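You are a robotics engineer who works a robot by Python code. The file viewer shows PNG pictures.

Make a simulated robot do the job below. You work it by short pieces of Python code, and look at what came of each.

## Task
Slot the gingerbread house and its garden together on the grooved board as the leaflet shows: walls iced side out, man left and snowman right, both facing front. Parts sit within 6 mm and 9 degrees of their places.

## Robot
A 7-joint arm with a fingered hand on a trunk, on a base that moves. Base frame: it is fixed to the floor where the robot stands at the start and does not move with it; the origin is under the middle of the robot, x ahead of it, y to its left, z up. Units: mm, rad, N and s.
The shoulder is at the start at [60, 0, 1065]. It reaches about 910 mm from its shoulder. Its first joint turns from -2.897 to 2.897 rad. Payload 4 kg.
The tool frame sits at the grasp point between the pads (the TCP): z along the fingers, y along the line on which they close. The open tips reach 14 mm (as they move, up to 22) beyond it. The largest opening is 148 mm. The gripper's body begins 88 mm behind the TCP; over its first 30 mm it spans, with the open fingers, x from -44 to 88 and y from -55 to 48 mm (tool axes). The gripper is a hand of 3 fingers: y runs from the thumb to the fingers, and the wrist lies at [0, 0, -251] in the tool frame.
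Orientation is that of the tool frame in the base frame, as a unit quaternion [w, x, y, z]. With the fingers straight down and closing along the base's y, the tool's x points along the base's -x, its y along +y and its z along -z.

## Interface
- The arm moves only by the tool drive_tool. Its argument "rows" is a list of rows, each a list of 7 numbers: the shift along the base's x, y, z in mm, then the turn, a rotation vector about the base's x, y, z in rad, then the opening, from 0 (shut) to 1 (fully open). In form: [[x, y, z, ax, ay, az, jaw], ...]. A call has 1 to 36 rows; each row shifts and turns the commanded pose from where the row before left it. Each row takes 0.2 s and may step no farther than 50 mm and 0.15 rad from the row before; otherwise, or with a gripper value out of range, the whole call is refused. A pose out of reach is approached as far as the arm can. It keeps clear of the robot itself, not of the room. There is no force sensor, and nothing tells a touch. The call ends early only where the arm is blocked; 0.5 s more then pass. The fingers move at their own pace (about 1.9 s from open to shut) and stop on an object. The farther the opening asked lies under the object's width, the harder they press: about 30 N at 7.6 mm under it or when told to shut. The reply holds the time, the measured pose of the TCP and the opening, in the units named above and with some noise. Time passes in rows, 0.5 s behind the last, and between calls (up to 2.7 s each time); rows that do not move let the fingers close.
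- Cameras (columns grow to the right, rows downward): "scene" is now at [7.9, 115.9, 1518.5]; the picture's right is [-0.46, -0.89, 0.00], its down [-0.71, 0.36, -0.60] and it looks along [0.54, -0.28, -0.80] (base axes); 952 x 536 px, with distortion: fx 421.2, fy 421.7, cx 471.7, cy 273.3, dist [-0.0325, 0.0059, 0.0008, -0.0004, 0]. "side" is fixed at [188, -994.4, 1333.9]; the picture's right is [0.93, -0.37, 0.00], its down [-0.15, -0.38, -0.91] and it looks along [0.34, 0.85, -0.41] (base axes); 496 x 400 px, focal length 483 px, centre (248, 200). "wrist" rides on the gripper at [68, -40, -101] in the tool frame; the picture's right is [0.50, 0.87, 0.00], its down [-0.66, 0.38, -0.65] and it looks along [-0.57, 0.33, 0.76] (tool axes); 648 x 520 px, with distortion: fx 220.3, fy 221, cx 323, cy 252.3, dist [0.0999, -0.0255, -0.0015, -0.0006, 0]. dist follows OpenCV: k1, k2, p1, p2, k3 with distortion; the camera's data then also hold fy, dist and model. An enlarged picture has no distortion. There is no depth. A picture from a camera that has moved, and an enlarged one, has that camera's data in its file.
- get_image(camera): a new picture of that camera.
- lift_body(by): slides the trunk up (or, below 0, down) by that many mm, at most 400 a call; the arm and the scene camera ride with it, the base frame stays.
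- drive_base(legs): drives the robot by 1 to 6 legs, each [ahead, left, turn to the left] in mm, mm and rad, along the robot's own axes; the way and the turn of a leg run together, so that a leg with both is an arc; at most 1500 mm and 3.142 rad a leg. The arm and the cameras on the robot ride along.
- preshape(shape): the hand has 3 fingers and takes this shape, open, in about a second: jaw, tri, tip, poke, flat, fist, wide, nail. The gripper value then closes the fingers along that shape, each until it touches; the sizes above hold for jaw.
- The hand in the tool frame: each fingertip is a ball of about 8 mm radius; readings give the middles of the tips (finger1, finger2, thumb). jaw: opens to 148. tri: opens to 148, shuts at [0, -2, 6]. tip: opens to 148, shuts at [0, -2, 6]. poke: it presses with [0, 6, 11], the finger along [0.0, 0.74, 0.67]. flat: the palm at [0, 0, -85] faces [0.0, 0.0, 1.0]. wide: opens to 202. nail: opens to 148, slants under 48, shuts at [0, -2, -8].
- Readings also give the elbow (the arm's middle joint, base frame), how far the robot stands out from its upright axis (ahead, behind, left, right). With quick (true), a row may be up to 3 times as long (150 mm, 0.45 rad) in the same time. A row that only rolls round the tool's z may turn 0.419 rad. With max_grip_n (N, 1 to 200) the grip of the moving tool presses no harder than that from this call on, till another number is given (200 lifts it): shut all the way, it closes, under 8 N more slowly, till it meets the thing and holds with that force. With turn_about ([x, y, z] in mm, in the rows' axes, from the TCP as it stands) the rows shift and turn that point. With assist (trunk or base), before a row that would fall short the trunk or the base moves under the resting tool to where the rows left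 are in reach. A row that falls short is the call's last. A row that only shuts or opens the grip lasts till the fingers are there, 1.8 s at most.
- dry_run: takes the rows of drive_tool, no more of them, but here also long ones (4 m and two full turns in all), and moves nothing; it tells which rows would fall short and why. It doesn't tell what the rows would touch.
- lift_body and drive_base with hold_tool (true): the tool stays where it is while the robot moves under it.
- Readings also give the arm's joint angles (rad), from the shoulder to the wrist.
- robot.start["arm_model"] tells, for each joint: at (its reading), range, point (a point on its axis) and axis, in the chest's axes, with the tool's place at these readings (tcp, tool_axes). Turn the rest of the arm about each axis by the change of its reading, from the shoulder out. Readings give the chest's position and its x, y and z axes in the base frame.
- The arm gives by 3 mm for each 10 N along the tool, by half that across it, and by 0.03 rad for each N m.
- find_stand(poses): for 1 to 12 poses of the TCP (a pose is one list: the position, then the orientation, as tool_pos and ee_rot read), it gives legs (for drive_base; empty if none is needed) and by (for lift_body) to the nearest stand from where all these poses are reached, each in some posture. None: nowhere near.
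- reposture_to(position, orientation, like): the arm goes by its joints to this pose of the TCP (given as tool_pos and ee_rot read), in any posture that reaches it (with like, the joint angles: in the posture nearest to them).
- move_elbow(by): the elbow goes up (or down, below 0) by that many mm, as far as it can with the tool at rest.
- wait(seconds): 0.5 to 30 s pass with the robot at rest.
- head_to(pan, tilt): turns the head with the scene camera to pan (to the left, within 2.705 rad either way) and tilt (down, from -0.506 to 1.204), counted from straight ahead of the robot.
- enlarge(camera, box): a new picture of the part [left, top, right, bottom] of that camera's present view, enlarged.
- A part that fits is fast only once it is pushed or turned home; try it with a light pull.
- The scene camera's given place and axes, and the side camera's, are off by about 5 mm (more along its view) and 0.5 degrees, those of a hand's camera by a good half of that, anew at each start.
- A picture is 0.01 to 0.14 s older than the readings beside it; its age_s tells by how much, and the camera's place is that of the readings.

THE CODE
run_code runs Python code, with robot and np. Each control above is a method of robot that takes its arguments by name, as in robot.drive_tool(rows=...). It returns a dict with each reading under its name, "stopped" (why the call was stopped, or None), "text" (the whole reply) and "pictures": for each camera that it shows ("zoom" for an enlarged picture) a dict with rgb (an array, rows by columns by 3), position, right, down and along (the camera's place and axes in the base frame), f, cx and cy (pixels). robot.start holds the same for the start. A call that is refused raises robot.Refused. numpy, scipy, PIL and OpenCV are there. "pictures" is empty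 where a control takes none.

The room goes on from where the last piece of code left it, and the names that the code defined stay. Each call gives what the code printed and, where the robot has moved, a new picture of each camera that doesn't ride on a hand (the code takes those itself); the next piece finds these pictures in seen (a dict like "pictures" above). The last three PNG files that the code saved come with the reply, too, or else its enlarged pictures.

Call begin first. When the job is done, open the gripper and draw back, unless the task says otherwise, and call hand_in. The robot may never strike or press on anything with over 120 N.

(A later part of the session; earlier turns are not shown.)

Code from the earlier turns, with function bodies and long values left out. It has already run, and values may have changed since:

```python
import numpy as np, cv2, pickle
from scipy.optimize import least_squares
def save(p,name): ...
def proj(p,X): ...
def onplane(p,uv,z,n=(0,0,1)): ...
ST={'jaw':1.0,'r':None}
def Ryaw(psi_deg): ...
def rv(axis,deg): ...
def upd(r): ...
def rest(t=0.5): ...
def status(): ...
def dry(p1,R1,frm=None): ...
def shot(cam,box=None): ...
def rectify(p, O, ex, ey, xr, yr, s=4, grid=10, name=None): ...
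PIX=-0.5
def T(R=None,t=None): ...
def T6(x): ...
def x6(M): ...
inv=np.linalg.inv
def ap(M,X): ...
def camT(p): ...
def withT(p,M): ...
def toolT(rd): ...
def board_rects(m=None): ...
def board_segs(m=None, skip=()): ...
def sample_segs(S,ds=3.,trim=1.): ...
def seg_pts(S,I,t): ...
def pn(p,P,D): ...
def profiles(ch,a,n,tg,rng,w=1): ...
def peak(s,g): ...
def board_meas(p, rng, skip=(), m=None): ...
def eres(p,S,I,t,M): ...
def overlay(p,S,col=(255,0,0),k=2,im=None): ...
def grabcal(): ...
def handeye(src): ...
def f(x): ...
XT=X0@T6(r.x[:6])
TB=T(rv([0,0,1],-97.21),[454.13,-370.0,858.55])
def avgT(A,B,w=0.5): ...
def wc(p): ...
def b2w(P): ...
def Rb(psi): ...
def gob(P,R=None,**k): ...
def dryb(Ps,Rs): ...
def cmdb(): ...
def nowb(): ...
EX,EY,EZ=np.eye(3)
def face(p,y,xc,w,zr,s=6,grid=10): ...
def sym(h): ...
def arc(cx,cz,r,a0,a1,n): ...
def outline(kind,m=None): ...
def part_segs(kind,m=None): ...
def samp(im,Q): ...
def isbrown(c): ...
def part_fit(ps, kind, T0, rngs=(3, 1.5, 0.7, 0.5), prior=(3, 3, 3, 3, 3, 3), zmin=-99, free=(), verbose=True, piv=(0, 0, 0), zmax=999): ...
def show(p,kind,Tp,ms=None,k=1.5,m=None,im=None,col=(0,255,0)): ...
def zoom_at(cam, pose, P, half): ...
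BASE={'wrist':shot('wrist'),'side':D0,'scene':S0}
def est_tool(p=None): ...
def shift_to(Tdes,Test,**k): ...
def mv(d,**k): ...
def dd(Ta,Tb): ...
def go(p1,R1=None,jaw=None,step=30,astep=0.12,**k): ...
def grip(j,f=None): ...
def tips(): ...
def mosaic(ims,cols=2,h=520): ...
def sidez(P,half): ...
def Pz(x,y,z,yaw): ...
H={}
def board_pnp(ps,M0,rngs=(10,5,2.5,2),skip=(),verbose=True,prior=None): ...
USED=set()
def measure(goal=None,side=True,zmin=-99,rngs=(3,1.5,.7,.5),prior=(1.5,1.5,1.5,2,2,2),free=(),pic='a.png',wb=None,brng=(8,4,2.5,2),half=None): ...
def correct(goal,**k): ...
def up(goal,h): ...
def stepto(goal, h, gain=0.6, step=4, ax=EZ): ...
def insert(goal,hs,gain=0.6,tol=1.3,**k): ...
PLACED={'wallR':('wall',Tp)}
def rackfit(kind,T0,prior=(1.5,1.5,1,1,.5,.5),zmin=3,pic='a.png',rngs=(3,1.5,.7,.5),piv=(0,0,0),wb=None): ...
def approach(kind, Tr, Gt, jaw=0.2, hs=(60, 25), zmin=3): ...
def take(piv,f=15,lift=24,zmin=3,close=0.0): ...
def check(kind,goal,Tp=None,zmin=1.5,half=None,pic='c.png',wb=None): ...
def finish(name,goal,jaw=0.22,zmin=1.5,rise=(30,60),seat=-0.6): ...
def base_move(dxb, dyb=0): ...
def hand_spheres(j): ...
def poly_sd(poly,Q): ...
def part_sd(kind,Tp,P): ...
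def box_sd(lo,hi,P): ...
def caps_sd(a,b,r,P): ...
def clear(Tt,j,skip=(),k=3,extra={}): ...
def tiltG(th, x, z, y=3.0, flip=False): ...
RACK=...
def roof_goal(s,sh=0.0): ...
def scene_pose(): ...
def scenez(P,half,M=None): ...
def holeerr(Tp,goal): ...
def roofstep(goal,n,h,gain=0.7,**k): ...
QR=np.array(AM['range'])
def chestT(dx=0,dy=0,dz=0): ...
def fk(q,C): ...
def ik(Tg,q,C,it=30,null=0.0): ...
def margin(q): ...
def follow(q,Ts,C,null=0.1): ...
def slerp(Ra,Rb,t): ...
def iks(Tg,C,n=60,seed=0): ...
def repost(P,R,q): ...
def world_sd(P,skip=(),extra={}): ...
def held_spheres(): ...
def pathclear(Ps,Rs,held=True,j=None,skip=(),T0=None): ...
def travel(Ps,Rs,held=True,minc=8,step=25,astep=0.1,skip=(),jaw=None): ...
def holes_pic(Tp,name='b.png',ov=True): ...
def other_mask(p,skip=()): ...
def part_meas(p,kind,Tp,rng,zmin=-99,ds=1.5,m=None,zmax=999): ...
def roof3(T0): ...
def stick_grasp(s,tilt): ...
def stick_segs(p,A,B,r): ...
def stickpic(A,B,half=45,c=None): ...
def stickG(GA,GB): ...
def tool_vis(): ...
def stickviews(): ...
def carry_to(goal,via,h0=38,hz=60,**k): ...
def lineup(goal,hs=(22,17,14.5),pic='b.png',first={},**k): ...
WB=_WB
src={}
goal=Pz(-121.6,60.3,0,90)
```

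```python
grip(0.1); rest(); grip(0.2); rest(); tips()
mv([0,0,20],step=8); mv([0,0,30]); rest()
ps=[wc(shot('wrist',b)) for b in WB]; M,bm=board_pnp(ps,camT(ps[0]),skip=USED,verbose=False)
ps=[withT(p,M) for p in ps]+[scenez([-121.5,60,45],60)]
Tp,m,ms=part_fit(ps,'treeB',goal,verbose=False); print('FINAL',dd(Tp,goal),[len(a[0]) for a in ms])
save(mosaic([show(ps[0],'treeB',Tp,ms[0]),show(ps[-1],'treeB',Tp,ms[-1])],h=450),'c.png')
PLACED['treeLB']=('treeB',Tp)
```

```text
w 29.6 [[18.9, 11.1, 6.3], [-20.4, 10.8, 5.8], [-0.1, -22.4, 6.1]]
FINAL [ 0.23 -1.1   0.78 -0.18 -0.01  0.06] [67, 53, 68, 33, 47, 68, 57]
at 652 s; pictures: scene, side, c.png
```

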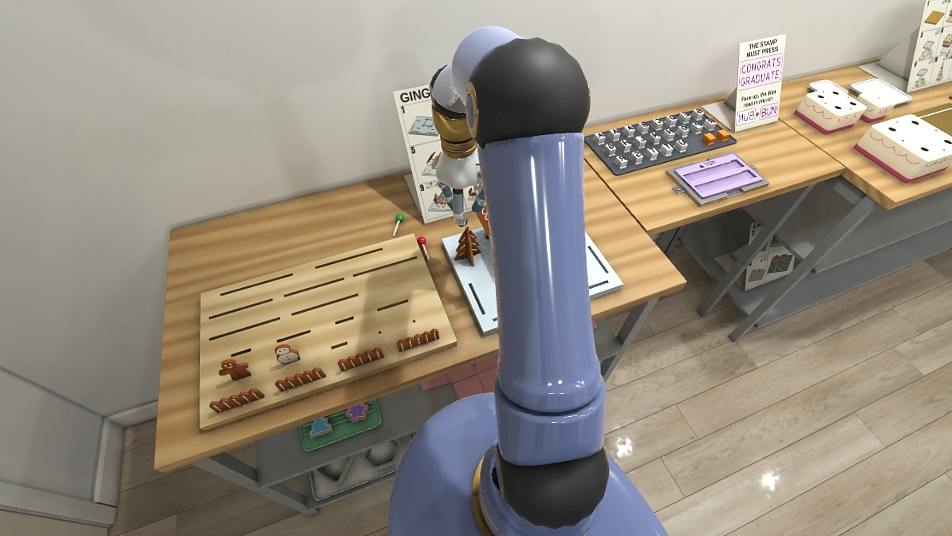

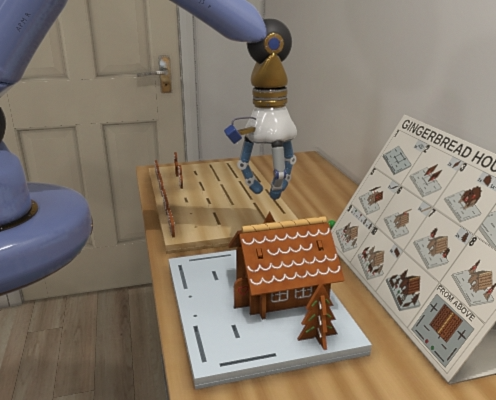

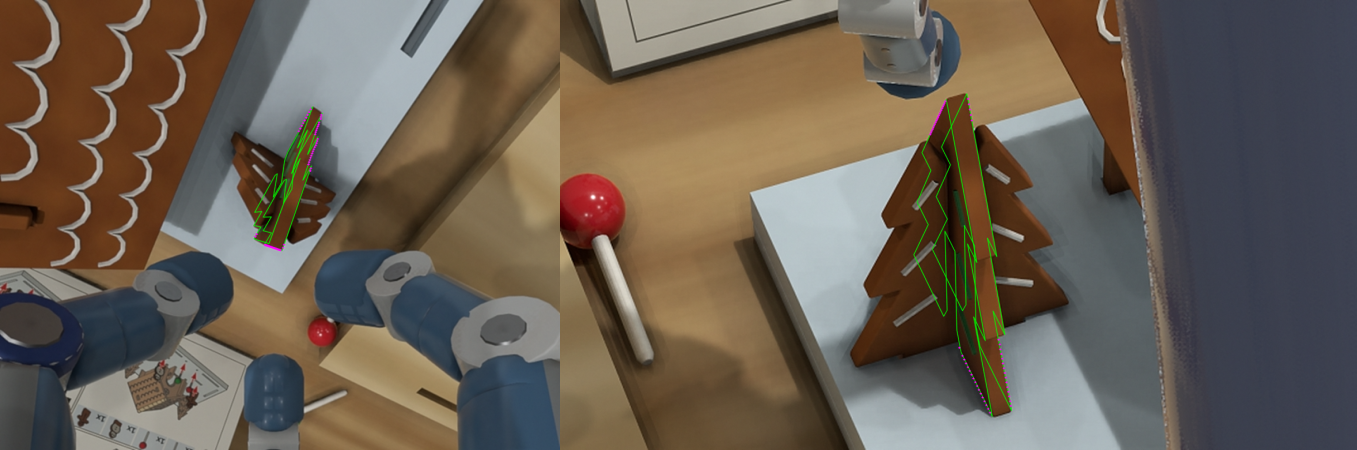

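```python
C=cmdb()
Ps=[np.array([C[0,3],C[1,3],165.]),np.array([-110,-70,165.]),np.array([0,-100,110.]),np.array([0,-100,50.])]
Rs=[C[:3,:3],Ryaw(150),Ryaw(120),Ryaw(120)]
travel(Ps,Rs,held=False,jaw=0.45)
status()
for n in ['zoom_at','rectify','shot','wc','board_segs','board_pnp','scene_pose','stick_segs','tri','onplane','proj','overlay','hand_spheres','pathclear','follow','iks','ik','chestT','dryb']:
    if n in src: print('#### lib',src[n][0]); print(src[n][1])
```

```text
path [(55.9, 'treeLB', 'thtip', 0.5), (56.5, 'treeLB', 'f2tip', 0.3), (7.1, 'ridge', 'f2tip', 0.8), (4.2, 'roofR', 'f2prox', 1.0)] every row is in reach
Traceback (most recent call last):
  File "code107", line 4, in <module>
    travel(Ps,Rs,held=False,jaw=0.45)
    ~~~~~~^^^^^^^^^^^^^^^^^^^^^^^^^^^
RuntimeError: path not taken
at 652 s; pictures: scene, side
```

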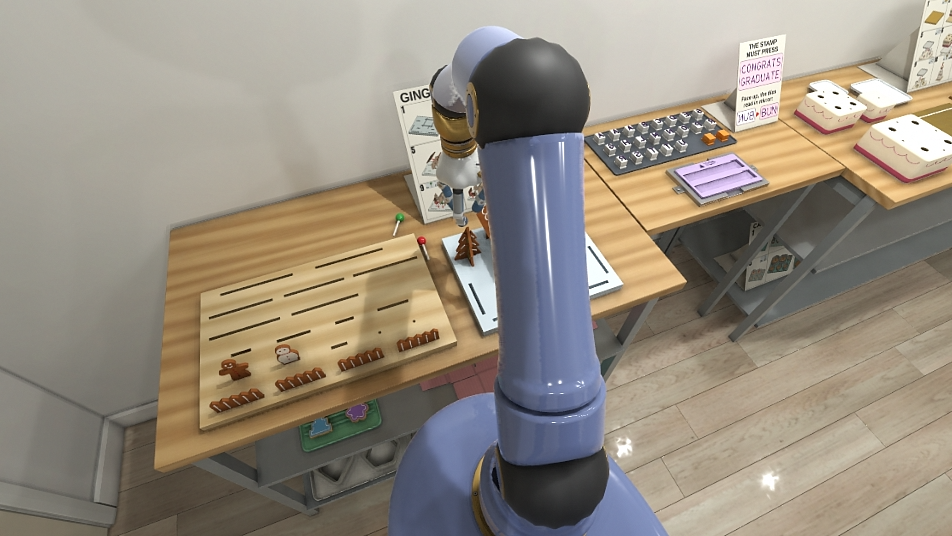

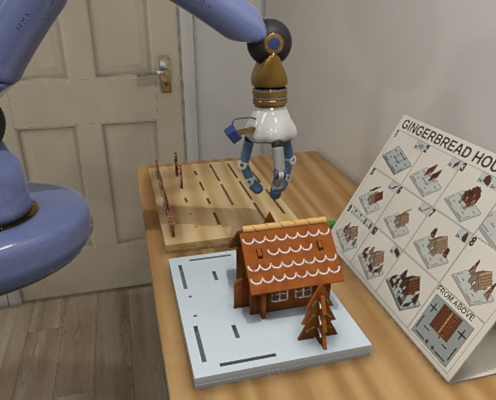

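```python
C=cmdb()
Ps=[np.array([C[0,3],C[1,3],165.]),np.array([-110,-110,165.]),np.array([0,-125,110.]),np.array([0,-120,40.])]
Rs=[C[:3,:3],Ryaw(150),Ryaw(150),Ryaw(150)]
travel(Ps,Rs,held=False,jaw=0.25)
status()
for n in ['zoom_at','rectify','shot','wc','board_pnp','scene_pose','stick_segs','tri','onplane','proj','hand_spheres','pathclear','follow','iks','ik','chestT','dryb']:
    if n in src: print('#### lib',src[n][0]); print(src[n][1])
```

```text
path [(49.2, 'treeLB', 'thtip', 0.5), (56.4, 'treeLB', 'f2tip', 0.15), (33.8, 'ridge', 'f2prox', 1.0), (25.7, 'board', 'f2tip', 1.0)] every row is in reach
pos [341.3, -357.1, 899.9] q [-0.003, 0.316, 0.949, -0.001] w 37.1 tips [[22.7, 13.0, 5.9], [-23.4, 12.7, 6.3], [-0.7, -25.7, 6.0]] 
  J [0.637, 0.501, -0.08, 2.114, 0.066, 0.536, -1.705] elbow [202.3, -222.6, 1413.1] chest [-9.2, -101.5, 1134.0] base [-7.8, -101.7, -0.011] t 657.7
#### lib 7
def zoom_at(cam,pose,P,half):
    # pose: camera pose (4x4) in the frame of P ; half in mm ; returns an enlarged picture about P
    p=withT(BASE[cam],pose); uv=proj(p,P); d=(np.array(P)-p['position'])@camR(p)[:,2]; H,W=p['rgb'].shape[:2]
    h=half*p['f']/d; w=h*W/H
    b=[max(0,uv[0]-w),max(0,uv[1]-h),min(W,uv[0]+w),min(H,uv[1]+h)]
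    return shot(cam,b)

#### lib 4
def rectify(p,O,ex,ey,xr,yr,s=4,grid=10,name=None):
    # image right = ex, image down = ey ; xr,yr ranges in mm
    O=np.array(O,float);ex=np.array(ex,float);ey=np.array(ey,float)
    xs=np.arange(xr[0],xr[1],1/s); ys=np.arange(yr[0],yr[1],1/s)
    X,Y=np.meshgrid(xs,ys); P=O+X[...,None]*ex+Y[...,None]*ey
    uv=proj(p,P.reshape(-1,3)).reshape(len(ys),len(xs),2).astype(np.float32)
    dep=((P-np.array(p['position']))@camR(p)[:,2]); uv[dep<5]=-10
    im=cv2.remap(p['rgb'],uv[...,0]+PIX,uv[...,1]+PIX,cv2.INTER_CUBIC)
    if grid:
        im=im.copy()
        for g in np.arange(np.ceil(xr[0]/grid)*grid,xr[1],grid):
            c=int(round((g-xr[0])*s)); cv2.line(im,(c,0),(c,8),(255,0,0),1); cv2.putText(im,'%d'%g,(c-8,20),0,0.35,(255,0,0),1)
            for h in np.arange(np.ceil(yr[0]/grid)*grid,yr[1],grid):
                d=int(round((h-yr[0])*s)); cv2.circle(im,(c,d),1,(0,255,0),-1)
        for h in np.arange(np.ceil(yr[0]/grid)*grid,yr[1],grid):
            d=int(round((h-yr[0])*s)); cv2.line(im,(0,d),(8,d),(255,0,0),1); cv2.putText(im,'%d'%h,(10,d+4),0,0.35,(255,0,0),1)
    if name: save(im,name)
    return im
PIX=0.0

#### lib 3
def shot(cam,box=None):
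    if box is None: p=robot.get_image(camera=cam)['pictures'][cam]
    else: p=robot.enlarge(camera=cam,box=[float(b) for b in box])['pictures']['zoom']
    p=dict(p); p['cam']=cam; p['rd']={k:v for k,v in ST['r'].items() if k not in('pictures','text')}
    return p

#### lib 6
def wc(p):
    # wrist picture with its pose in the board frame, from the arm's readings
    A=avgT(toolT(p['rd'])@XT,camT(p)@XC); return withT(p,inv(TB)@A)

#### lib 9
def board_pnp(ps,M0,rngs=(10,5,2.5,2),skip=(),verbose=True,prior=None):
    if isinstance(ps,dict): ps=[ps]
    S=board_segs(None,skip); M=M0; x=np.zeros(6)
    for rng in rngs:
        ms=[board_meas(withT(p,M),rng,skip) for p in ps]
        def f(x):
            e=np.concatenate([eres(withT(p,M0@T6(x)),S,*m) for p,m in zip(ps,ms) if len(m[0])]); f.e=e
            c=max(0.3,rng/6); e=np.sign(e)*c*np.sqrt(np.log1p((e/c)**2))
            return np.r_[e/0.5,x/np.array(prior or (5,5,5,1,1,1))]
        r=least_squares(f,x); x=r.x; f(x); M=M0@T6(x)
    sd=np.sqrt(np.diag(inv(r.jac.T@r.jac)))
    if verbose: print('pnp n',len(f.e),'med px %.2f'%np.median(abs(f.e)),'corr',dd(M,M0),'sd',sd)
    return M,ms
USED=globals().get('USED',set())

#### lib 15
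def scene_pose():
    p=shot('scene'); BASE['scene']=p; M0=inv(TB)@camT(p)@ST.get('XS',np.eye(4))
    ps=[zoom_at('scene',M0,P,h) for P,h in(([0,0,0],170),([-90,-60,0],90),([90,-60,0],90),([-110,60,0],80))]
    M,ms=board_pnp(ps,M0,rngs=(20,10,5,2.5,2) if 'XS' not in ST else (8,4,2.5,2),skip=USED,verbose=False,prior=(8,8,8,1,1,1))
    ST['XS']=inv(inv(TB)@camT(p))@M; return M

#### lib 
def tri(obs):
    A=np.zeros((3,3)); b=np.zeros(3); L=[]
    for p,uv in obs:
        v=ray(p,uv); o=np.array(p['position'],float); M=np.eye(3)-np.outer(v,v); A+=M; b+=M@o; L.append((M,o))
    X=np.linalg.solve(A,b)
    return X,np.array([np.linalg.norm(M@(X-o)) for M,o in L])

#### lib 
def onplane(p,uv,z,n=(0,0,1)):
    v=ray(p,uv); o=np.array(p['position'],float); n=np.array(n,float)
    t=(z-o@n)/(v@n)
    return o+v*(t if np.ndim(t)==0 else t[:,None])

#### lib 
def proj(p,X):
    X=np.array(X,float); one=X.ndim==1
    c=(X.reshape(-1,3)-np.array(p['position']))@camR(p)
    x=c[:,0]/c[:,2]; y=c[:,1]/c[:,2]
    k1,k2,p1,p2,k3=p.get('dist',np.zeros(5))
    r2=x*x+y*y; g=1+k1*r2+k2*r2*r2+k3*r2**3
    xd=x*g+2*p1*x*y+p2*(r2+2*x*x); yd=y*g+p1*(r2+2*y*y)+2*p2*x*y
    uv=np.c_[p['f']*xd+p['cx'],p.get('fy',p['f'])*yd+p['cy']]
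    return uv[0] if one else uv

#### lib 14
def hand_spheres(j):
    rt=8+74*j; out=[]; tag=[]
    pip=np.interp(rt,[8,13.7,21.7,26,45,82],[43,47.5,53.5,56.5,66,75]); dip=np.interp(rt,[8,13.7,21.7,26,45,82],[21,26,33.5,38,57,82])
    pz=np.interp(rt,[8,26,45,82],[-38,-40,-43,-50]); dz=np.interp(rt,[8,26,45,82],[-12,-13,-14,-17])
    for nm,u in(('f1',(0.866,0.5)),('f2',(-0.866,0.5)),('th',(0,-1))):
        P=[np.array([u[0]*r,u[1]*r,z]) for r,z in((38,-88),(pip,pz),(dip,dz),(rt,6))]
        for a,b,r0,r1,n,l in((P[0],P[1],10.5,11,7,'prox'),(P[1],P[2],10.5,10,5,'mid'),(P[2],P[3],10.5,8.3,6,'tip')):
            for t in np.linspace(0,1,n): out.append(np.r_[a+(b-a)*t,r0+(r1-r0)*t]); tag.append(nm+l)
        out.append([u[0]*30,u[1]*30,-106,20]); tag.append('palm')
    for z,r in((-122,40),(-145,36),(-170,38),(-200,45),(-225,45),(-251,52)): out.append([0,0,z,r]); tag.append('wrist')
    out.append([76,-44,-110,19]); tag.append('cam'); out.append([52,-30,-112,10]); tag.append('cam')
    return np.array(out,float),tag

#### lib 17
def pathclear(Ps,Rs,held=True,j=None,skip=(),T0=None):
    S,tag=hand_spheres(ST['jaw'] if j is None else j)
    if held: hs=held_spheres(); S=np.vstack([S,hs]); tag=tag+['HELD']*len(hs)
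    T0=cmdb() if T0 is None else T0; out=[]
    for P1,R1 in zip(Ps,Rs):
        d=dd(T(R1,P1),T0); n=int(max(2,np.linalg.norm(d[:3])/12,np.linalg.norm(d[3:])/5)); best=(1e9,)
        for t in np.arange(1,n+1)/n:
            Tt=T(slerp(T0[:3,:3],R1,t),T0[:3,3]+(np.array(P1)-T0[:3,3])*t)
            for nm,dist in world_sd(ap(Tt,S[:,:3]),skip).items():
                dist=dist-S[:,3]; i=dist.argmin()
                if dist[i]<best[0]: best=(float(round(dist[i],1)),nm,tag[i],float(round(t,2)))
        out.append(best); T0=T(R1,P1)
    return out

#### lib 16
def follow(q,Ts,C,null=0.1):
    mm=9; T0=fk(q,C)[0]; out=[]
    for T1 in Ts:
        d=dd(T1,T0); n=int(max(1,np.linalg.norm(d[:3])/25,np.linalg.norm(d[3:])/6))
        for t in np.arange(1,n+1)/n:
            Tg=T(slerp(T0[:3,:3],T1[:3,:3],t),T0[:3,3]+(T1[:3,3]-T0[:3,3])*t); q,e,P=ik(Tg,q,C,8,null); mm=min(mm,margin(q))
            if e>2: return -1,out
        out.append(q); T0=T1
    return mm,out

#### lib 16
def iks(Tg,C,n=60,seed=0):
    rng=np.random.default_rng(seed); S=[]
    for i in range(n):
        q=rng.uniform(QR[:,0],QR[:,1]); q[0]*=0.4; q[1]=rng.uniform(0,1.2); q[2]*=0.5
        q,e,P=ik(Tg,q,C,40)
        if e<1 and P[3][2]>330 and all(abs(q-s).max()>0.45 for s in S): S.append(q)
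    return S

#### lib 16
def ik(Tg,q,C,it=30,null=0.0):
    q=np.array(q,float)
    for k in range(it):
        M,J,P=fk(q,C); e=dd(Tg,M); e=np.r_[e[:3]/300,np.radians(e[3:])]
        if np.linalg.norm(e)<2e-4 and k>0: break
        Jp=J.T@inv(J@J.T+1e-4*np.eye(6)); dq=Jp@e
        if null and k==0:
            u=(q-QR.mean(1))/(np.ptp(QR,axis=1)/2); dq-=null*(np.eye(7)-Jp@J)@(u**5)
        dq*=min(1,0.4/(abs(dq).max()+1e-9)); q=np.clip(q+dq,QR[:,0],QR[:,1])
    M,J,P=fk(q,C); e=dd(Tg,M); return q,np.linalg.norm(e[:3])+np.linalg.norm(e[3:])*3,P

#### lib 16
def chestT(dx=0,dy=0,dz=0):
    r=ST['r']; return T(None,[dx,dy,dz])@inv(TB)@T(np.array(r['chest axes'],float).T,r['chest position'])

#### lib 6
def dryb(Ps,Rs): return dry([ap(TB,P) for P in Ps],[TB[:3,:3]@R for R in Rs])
at 658 s; pictures: scene, side
```

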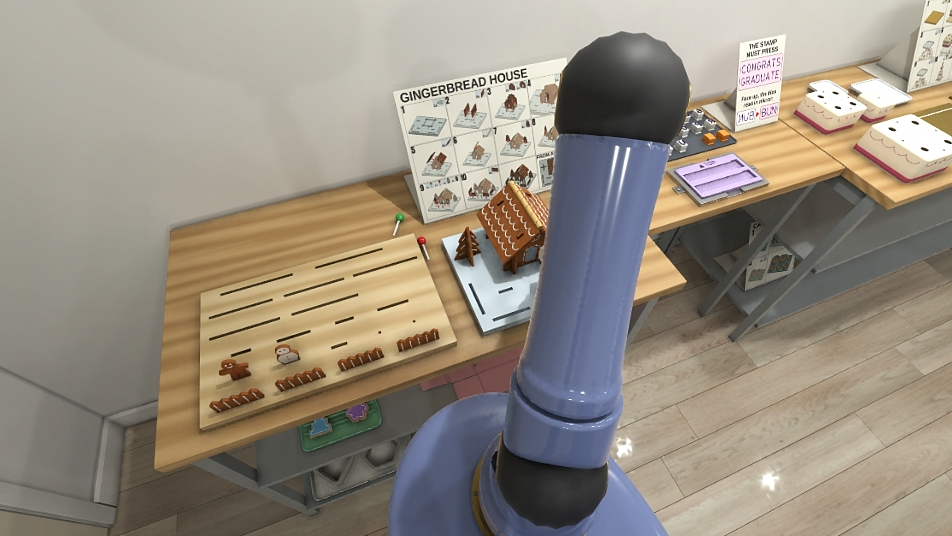

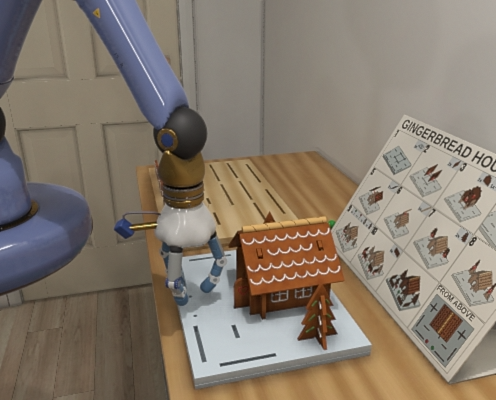

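```python
ps=[wc(shot('wrist',b)) for b in WB]; M,bm=board_pnp(ps,camT(ps[0]),skip=USED)
BASE['wrist']=shot('wrist')
ims=[]
for hx in(-27,27):
    p=withT(zoom_at('wrist',M,[hx,-108,0],25),M)
    ims.append(rectify(p,[0,0,0],EX,-EY,(hx-10,hx+10),(98,118),s=22,grid=2))
for hx in(-27,27):
    p=sidez([hx,-108,0],25)
    ims.append(rectify(p,[0,0,0],EX,-EY,(hx-10,hx+10),(98,118),s=22,grid=2))
save(np.vstack([np.hstack(ims[:2]),np.hstack(ims[2:])]),'a.png'); save(BASE['wrist']['rgb'],'b.png')
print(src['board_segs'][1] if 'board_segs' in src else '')
```

```text
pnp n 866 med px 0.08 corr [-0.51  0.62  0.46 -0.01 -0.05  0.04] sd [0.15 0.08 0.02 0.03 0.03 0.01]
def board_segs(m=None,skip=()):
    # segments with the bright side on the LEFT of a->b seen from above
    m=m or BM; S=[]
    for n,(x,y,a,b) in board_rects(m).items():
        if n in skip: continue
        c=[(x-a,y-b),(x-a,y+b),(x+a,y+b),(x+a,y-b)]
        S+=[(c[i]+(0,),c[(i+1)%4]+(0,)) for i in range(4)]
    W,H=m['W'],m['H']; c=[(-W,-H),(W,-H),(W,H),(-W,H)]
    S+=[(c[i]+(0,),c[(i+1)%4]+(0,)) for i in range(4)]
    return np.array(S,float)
at 658 s; pictures: a.png, b.png
```

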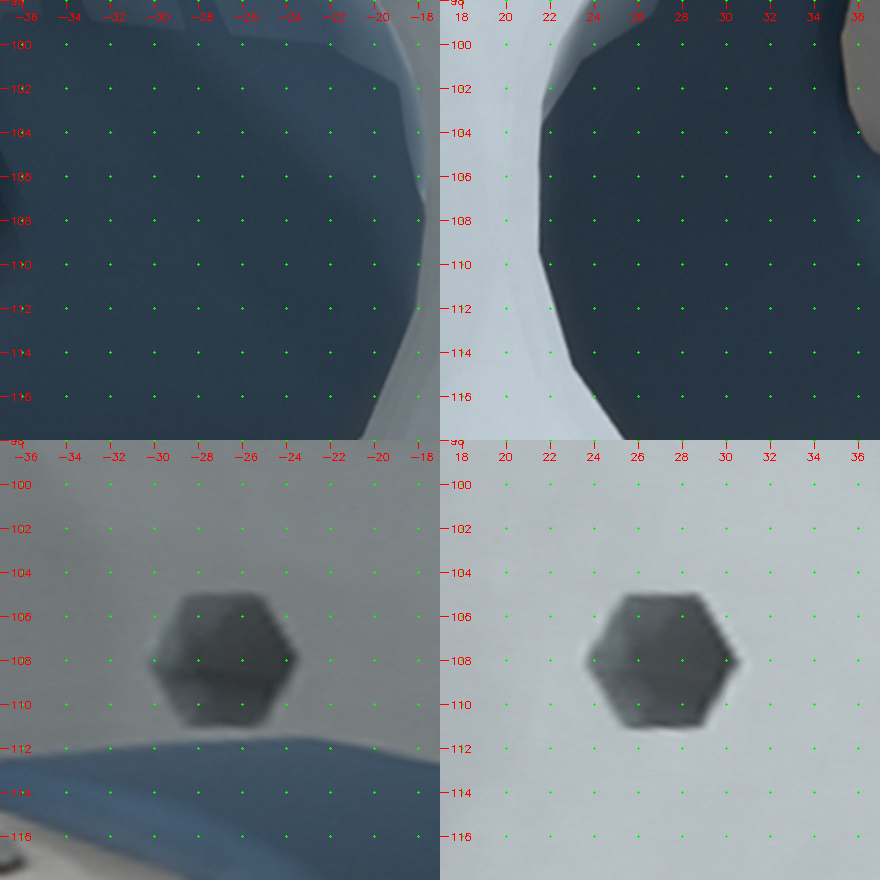

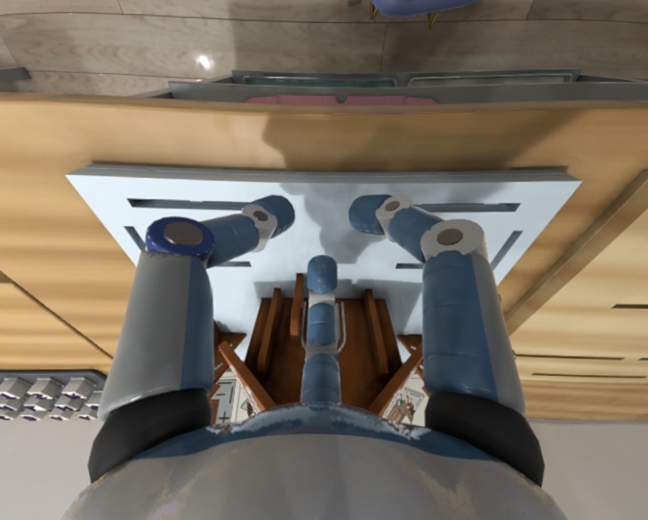

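```python
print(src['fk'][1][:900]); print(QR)
q0=np.array(ST['r']['joint angles'],float)
print(x6(chestT()))
for (dx,dy,dz) in [(0,-200,0),(0,-300,0),(150,-250,0),(200,-300,0),(200,-200,0),(200,-300,-70)]:
    C=chestT(dx,dy,dz); out=[]
    for psi in (30,-90,150):
        for az in (0,):
            T0=fk(q0,C)[0]
            Ts=[T(Ryaw(90),[-100+dx/2,-200+dy/3,150]),T(Ryaw(psi),[-100+dx/2,-200+dy/3,150]),T(rv(EZ,az)@rv(EX,78)@Ryaw(psi),[0,-120,130]),T(rv(EZ,az)@rv(EX,78)@Ryaw(psi),[27,-114,50]),T(rv(EZ,az)@rv(EX,78)@Ryaw(psi),[-27,-114,50])]
            mm,qs=follow(q0,Ts,C); out.append((psi,round(mm,2),len(qs),np.round(qs[-1],2) if len(qs) else None))
    print((dx,dy,dz)); [print('   ',o) for o in out]
```

```text
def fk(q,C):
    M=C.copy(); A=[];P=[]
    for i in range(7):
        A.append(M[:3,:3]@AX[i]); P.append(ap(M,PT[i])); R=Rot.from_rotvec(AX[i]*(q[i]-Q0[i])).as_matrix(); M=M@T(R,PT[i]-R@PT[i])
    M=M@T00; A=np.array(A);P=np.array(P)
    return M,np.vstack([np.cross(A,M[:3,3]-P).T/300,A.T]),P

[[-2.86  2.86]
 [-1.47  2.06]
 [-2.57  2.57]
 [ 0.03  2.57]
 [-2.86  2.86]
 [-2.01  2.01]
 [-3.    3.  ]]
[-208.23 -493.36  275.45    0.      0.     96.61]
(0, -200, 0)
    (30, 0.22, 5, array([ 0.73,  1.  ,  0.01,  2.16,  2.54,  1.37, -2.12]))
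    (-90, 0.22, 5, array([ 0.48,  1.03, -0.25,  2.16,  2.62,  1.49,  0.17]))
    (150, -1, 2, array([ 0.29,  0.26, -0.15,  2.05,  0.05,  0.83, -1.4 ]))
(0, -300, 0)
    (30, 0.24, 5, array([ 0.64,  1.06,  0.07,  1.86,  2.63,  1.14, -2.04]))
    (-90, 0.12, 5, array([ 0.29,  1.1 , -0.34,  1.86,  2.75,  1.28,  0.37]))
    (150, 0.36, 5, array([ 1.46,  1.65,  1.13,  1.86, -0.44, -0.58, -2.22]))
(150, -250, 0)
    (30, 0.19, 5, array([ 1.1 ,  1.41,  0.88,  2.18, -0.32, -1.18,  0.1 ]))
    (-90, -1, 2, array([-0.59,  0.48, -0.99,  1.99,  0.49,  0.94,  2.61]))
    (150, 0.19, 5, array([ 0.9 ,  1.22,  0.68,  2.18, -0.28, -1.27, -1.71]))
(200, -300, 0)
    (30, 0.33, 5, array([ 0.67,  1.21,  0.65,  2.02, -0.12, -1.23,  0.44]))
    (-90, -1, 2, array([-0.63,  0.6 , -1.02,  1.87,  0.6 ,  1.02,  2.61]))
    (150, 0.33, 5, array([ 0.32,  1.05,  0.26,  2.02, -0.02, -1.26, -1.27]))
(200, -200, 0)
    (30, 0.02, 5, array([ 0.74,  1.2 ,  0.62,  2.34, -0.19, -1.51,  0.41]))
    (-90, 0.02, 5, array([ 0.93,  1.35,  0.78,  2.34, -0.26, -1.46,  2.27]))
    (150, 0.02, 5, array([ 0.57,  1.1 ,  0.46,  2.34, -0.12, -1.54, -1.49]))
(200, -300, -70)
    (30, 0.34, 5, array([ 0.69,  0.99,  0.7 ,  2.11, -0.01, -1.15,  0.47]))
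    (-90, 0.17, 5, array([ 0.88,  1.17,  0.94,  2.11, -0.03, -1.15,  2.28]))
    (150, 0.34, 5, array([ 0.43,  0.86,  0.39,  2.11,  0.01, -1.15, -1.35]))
at 658 s; pictures: none, as the robot has not moved
```

```python
travel([np.array([0,-135,150.])],[Ryaw(130)],held=False,jaw=0.25)
print({k:v for k,v in ST['r'].items() if k not in('pictures','text')})
p=shot('scene'); print(p['along'],p['right'],p['position'])
ims=[]
for pan in (2.6,-2.6):
    r=robot.head_to(pan=pan,tilt=0.95); ims.append(robot.get_image(camera='scene')['pictures']['scene']['rgb'])
save(np.vstack(ims),'a.png')
```

```text
path [(27.8, 'roofR', 'f2prox', 0.22)] every row is in reach
{'stopped': None, 'clock': 659.6, 'tool_pos': [325.4, -355.9, 1005.5], 'ee_rot': [0.0, 0.476, 0.879, -0.002], 'grip_width': 37.1, 'shape': 'jaw', 'fingertips': [[22.7, 13.0, 5.9], [-23.4, 12.7, 6.3], [-0.7, -25.7, 6.0]], 'joint angles': [0.532, 0.237, -0.225, 2.091, 0.066, 0.822, -1.386], 'elbow': [144.8, -164.3, 1452.6], 'trunk travel left (down, up)': [-569.0, 21.0], 'robot x, y, heading': [-7.8, -101.7, -0.011], 'stands out': [400.0, 294.0, 306.0, 308.0], 'chest position': [-8.1, -100.7, 1132.0], 'chest axes': [[0.9999, -0.0104, 0.0], [0.0104, 0.9999, 0.0], [0.0, 0.0, 1.0]], 'head pan, tilt': [-0.476, 0.922]}
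[ 0.53 -0.28 -0.8 ] [-0.47 -0.88  0.  ] [   0.4   14.  1586.6]
at 667 s; pictures: scene, side, a.png
```

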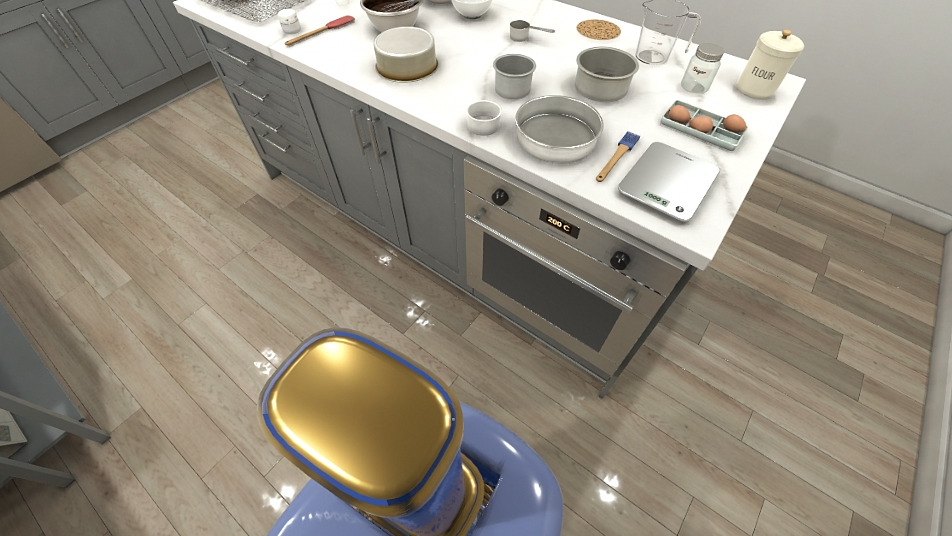

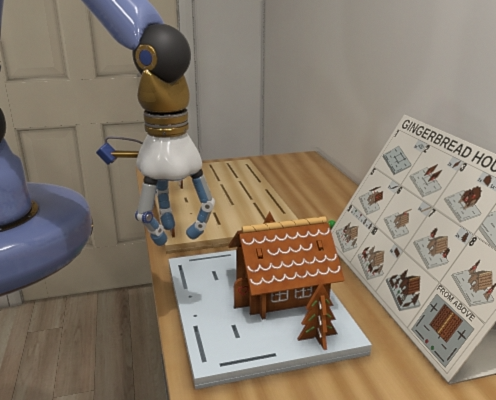

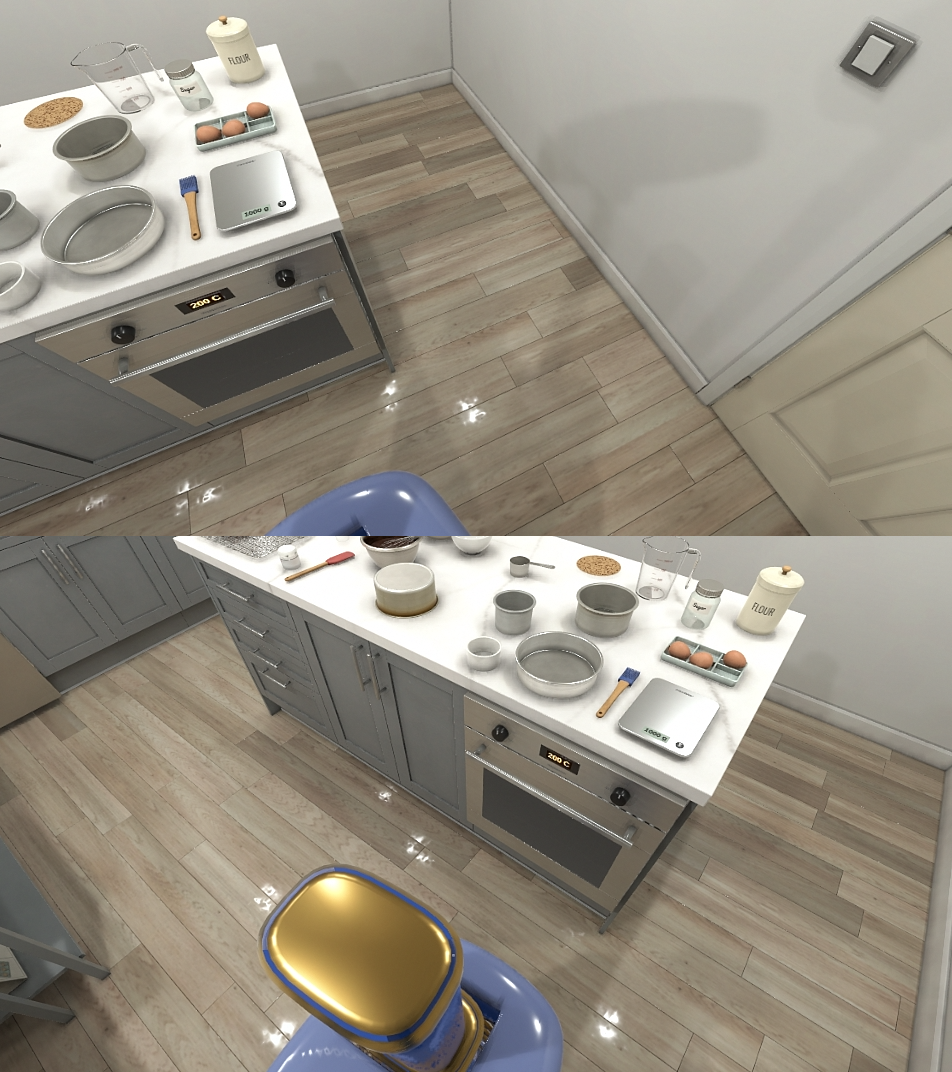

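```python
p=shot('scene')
f1=onplane(p,[602,397],0); f2=onplane(p,[273,180],0); print('feet',f1,f2,'board',ap(inv(TB),f1),ap(inv(TB),f2))
for z in(850,880,900,920):
    print(z,ap(inv(TB),onplane(p,[709,259],z)),ap(inv(TB),onplane(p,[174,2],z)))
for z in (600,650,700): print('handle',z,ap(inv(TB),onplane(p,[632,306],z)))
r=upd(robot.head_to(pan=-0.476,tilt=0.922)); print(r['head pan, tilt'])
```

```text
feet [-861.72  163.37    0.  ] [-1101.26 -1840.07     0.  ] board [ -364.   -1372.39  -858.55] [ 1653.66 -1358.59  -858.55]
850 [ -376.99 -1399.81    -8.55] [ 1860.34 -1391.59    -8.55]
880 [ -374.06 -1368.33    21.45] [ 1771.9  -1360.45    21.45]
900 [ -372.1  -1347.35    41.45] [ 1712.94 -1339.69    41.45]
920 [ -370.15 -1326.36    61.45] [ 1653.98 -1318.92    61.45]
handle 600 [ -288.3  -1369.26  -258.55]
handle 650 [ -289.16 -1331.67  -208.55]
handle 700 [ -290.03 -1294.08  -158.55]
[-0.476, 0.92]
at 670 s; pictures: scene, side
```

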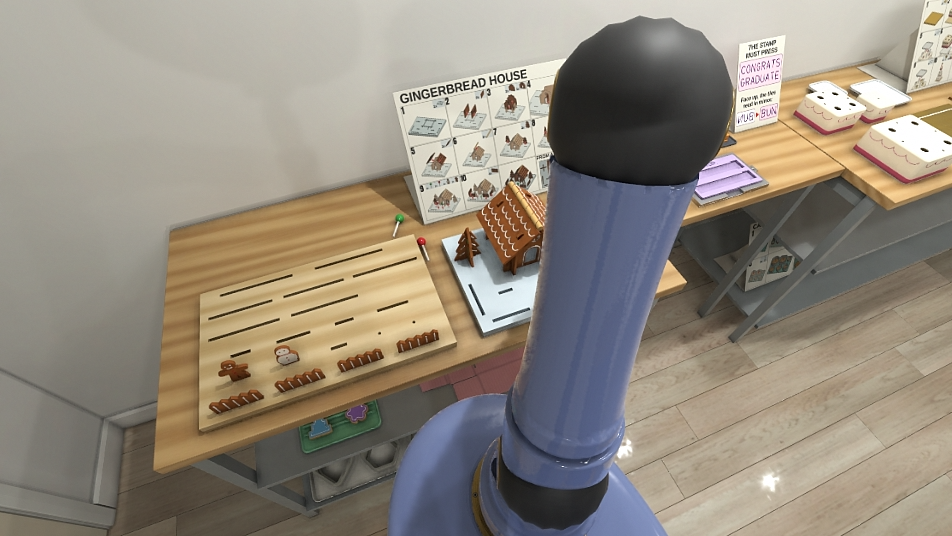

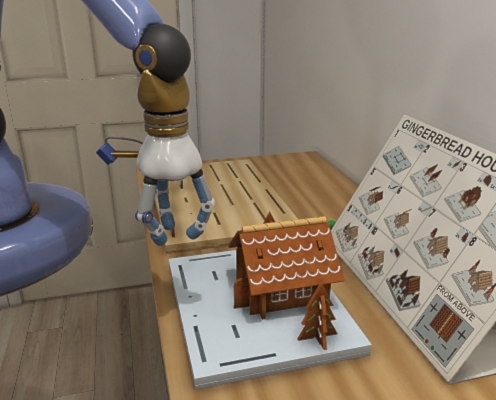

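```python
base_move(-20,38); print(x6(chestT()))
gb=np.array([-231.1,239.8,-9])
for psi in(-15,-2,10):
    Tt=T(Ryaw(psi),gb+[0,0,6]); print(psi,clear(Tt,0.27,k=4))
C=cmdb()
Ps=[np.array([-120,-120,170.]),np.array([-240,0,150.]),np.array([-240,200,90.])]
Rs=[Ryaw(100),Ryaw(40),Ryaw(-2)]
travel(Ps,Rs,held=False,jaw=0.27)
p=wc(shot('wrist')); save(p['rgb'],'a.png')
p=wc(shot('wrist',[200,100,450,300])); save(p['rgb'],'b.png')
```

```text
base [-7.8, -101.7, -0.011] -> [30.7, -86.4, -0.009] tool moved [-19.1  37.8   1.5] None
[-227.87 -455.23  274.65    0.      0.     96.62]
-15 [(2.7, 'table', 'f1tip'), (8.7, 'green', 'f1tip'), (10.4, 'leaflet', 'f1prox'), (21.7, 'rack', 'f2mid')]
-2 [(2.7, 'table', 'f1tip'), (8.7, 'green', 'f1tip'), (16.8, 'leaflet', 'palm'), (25.2, 'rack', 'f2mid')]
10 [(2.7, 'table', 'f1tip'), (8.7, 'green', 'f1tip'), (19.9, 'leaflet', 'f2tip'), (31.1, 'rack', 'f2tip')]
  path [(42.2, 'ridge', 'f2tip', 0.12), (107.0, 'roofL', 'f2tip', 0.14), (34.5, 'leaflet', 'f1prox', 1.0)] every row is in reach
at 679 s; pictures: scene, side, a.png, b.png
```

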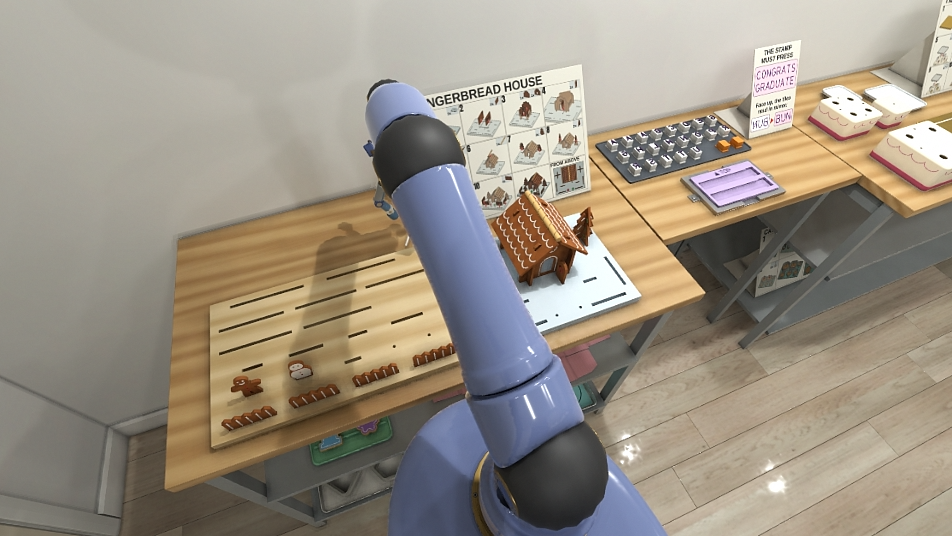

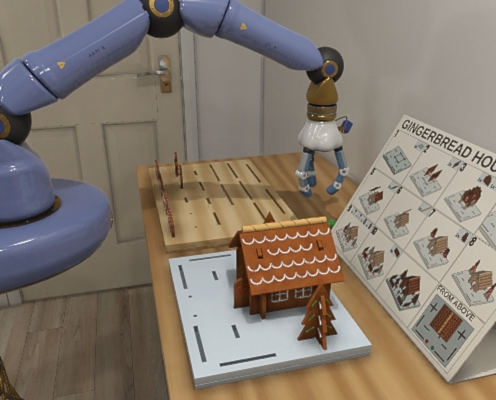

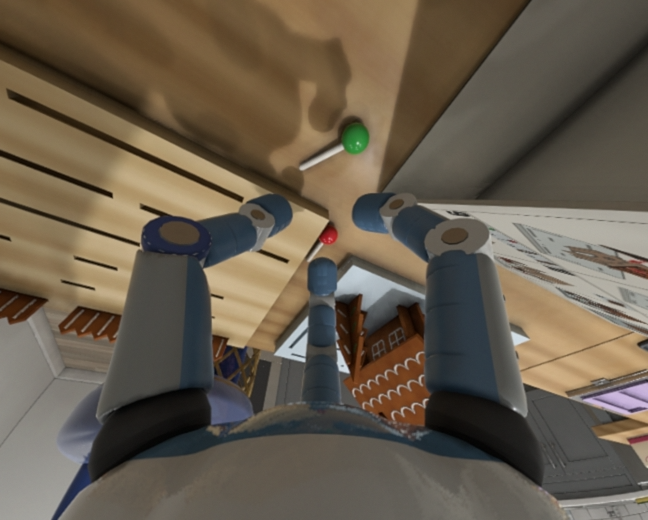

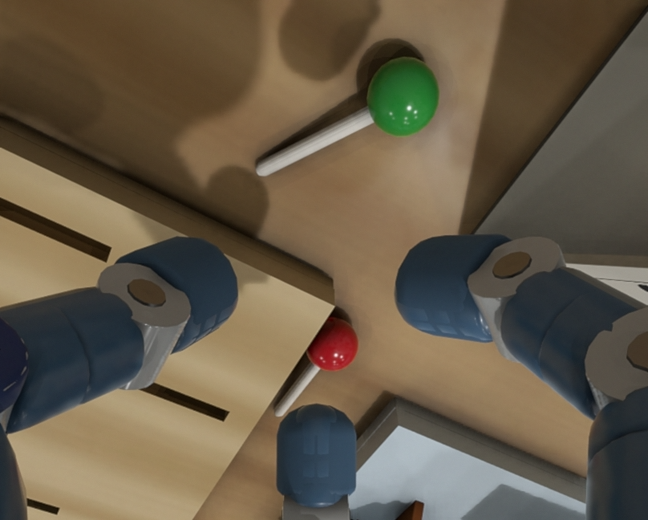

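```python
code='''
from scipy.ndimage import map_coordinates, gaussian_filter
LP=dict(r=11.0,rs=2.6,L=56.0)
def _n(v): v=np.array(v,float); return v/np.linalg.norm(v,axis=-1,keepdims=True)
def lol_pts(p,c,d,m):
    # silhouette points and outward neighbours: ball (48), stick (2x24), tip(3)
    o=np.array(p['position'],float); v=c-o; D=np.linalg.norm(v); v=v/D; a=_n(np.cross(v,[0.3,0.2,1])); b=np.cross(v,a)
    t=np.linspace(0,2*np.pi,60,endpoint=False); U=np.cos(t)[:,None]*a+np.sin(t)[:,None]*b; s=m['r']/D
    Pb=c-v*m['r']*s+U*m['r']*np.sqrt(1-s*s)
    n=_n(np.cross(d,v)); ss=np.linspace(15,m['L']-5,24)
    Ps=np.vstack([c+ss[:,None]*d+sg*m['rs']*n for sg in(1,-1)]); Us=np.vstack([np.tile(sg*n,(24,1)) for sg in(1,-1)])
    return np.vstack([Pb,Ps]),np.vstack([U,Us])
def lol_meas(p,c,d,m,col,rng,stick=True):
    P,U=lol_pts(p,c,d,m); uv=proj(p,P); nn=proj(p,P+U*0.5)-uv
    sc=np.linalg.norm(nn,axis=1)/0.5; nn=_n(nn)
    # true image normals for the stick
    e=_n(uv[83]-uv[60]); k=np.array([-e[1],e[0]]); nn[60:]=np.sign(nn[60:]@k)[:,None]*k
    if 'fl' not in p: p['fl']=gaussian_filter(p['rgb'].astype(float),(0.8,0.8,0))
    F=p['fl']; Hh,W=F.shape[:2]; out=[]
    for i in range(len(P)):
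        if i>=60 and not stick: break
        R=max(3,rng*sc[i]); s=np.arange(-R-4,R+4.01,0.5); q=uv[i]+s[:,None]*nn[i]
        if q.min()<1 or q[:,0].max()>W-2 or q[:,1].max()>Hh-2: continue
        C=np.stack([map_coordinates(F[...,j],[q[:,1]+PIX,q[:,0]+PIX],order=1) for j in range(3)],1)
        g=np.linalg.norm(C[4:]-C[:-4],axis=1); ss=s[2:-2]; best=None
        for j in range(4,len(g)-4):
            if g[j]>=g[j-1] and g[j]>g[j+1] and g[j]>(9 if i<60 else 7):
                ci=C[max(0,j+2-6)]; co=C[min(len(C)-1,j+2+6)]
                if i<60:
                    k0=1 if col=='green' else 0; f=lambda c:(c[k0]-max(c[1-k0],c[2]))/(c[k0]+10)
                    th=0.22 if col=='green' else 0.5
                    if not(f(ci)>th and f(co)<th): continue
                    if co[2]>co[0]*1.3 and co[2]>co[1]*1.08: continue   # a finger
                else:
                    if (ci.max()-ci.min())/(ci.max()+10)>0.25 or ci.max()<55: continue
                    if co[2]>co[0]*1.3 and co[2]>co[1]*1.08 and 0: continue
                w=g[j]/(1+(ss[j]/R)**2)
                if best is None or w>best[0]:
                    best=(w,ss[j]+0.25*(g[j-1]-g[j+1])/(g[j-1]-2*g[j]+g[j+1]-1e-9))
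        if best: out.append((i,*(uv[i]+best[1]*nn[i]),*nn[i],sc[i]))
    return np.array(out).reshape(-1,6)
def lol_fit(ps,c0,d0,col,rngs=(4,2,1,.6),pc=(5,5,5),pd=8,free=(),zc=None,ztip=None,nostick=(),verbose=True):
    c0=np.array(c0,float); d0=_n(d0); a=_n(np.cross(d0,[0.6,0.3,0.7])); b=np.cross(d0,a); x=np.zeros(5+len(free))
    mk=lambda x:(c0+x[:3],_n(d0+np.radians(x[3])*a+np.radians(x[4])*b),{**LP,**{k:LP[k]+v for k,v in zip(free,x[5:])}})
    for rng in rngs:
        ms=[lol_meas(p,*mk(x),col,rng,stick=i not in nostick) for i,p in enumerate(ps)]
        def f(x):
            c,d,m=mk(x); E=[np.zeros(0)]
            for p,M in zip(ps,ms):
                if len(M): uv=proj(p,lol_pts(p,c,d,m)[0][M[:,0].astype(int)]); E.append(((uv-M[:,1:3])*M[:,3:5]).sum(1)/M[:,5])
            e=np.concatenate(E); f.e=e; k=max(0.12,rng/5); e=np.sign(e)*k*np.sqrt(np.log1p((e/k)**2))
            ex=[] if zc is None else [(c[2]-zc)/0.05]
            if ztip is not None: ex.append((c[2]+d[2]*m['L']-ztip)/0.1)
            return np.r_[e/0.3,x[:3]/np.array(pc),x[3:5]/pd,x[5:]/1.,ex]
        r=least_squares(f,x); x=r.x; f(x)
    c,d,m=mk(x); sd=np.sqrt(np.diag(inv(r.jac.T@r.jac)))
    if verbose: print('  lol n',[(int((M[:,0]<60).sum()),int((M[:,0]>=60).sum())) for M in ms],'med %.2f'%np.median(abs(f.e)),'c',c,'d',np.round(d,3).tolist(),'tip',c+d*m['L'],'sd',sd[:5],{k:round(float(m[k]),2) for k in free})
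    return c,d,m,ms
def lol_show(p,c,d,m=None,M=None,k=1,holes=False):
    m=m or LP; im=cv2.resize(p['rgb'],None,fx=k,fy=k,interpolation=cv2.INTER_CUBIC); P,U=lol_pts(p,c,d,m)
    I=lambda X:np.round(((proj(p,np.array(X))+PIX+0.5)*k-0.5)*16).astype(np.int32)
    cv2.polylines(im,[I(P[:60])],True,(0,255,255),1,cv2.LINE_AA,4)
    n=U[60]; cv2.polylines(im,[I([P[60],c+d*m['L']+n*m['rs'],c+d*m['L']-n*m['rs'],P[84]])],False,(0,255,255),1,cv2.LINE_AA,4)
    if holes:
        for hx in(-27,27): cv2.polylines(im,[I([[hx+3.46*np.cos(t),-108+3.46*np.sin(t),0] for t in np.arange(6)*np.pi/3])],True,(255,0,0),1,cv2.LINE_AA,4)
    if M is not None:
        for r in M: cv2.circle(im,(int(round((r[1]+.5)*k-.5)),int(round((r[2]+.5)*k-.5))),1,(255,0,255),-1)
    return im
def wz(P,half,M=None):
    M=inv(TB)@toolT(ST['r'])@XT if M is None else M
    return zoom_at('wrist',M,P,half)
'''
open('/workdir/runs/start0/lib20.py','w').write(code); exec(code)
gd=_n([-30,-48,-8.5])
p=wc(wz(gb+gd*22,42))
c,d,m,ms=lol_fit([p],gb,gd,'green',zc=-9,ztip=-17.5,free=('r','rs'),rngs=(6,4,2,1,.6))
save(lol_show(p,c,d,m,ms[0],k=2),'a.png')
```

```text
lol n [(45, 48)] med 0.03 c [-230.74  240.01   -9.  ] d [-0.534, -0.832, -0.152] tip [-260.62  193.42  -17.5 ] sd [0.1  0.08 0.05 0.17 0.12] {'r': 10.64, 'rs': 2.56}
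at 679 s; pictures: a.png
```

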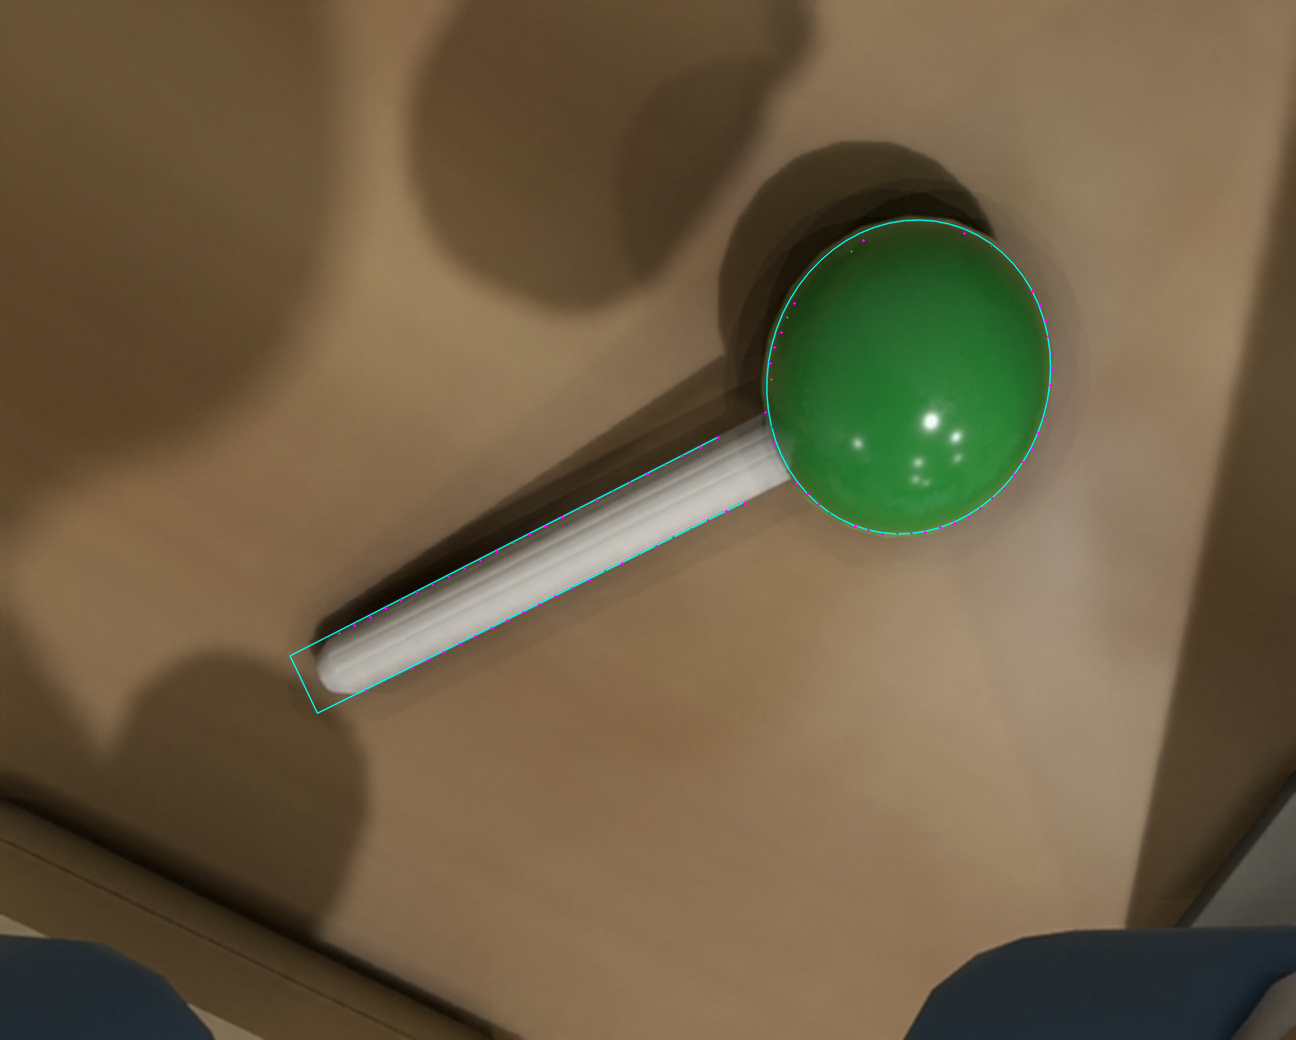

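```python
LP.update(r=10.85,L=54.0)
gb,gd=c.copy(),d.copy()
psi=np.degrees(np.arctan2(gd[1],gd[0]))+120; print('psi',psi)
des=T(Ryaw(psi+3),gb+[0,0,5.5])
travel([des[:3,3]+[0,-5,60]],[des[:3,:3]],held=False,jaw=0.25,step=12)
shift_to(up(des,26),est_tool(),step=10); rest()
p=wc(wz(gb+gd*18,42)); Tt=camT(p)@inv(XT)
c,d,m,ms=lol_fit([p],gb,gd,'green',zc=-9,ztip=-17.6,free=('r',)); print('tool',x6(Tt))
sd=sidez(gb+[0,0,25],45)
save(mosaic([lol_show(p,c,d,m,ms[0]),lol_show(sd,c,d,m)],h=520),'a.png')
```

```text
psi -2.67957585385939
  path [(13.4, 'leaflet', 'f1prox', 1.0)] every row is in reach
  lol n [(55, 30)] med 0.19 c [-231.63  240.48   -9.  ] d [-0.501, -0.851, -0.159] tip [-258.68  194.55  -17.6 ] sd [0.1  0.1  0.05 0.25 0.14] {'r': 10.56}
tool [-230.6   238.67   20.81 -126.7  -127.7     0.28]
at 682 s; pictures: scene, side, a.png
```

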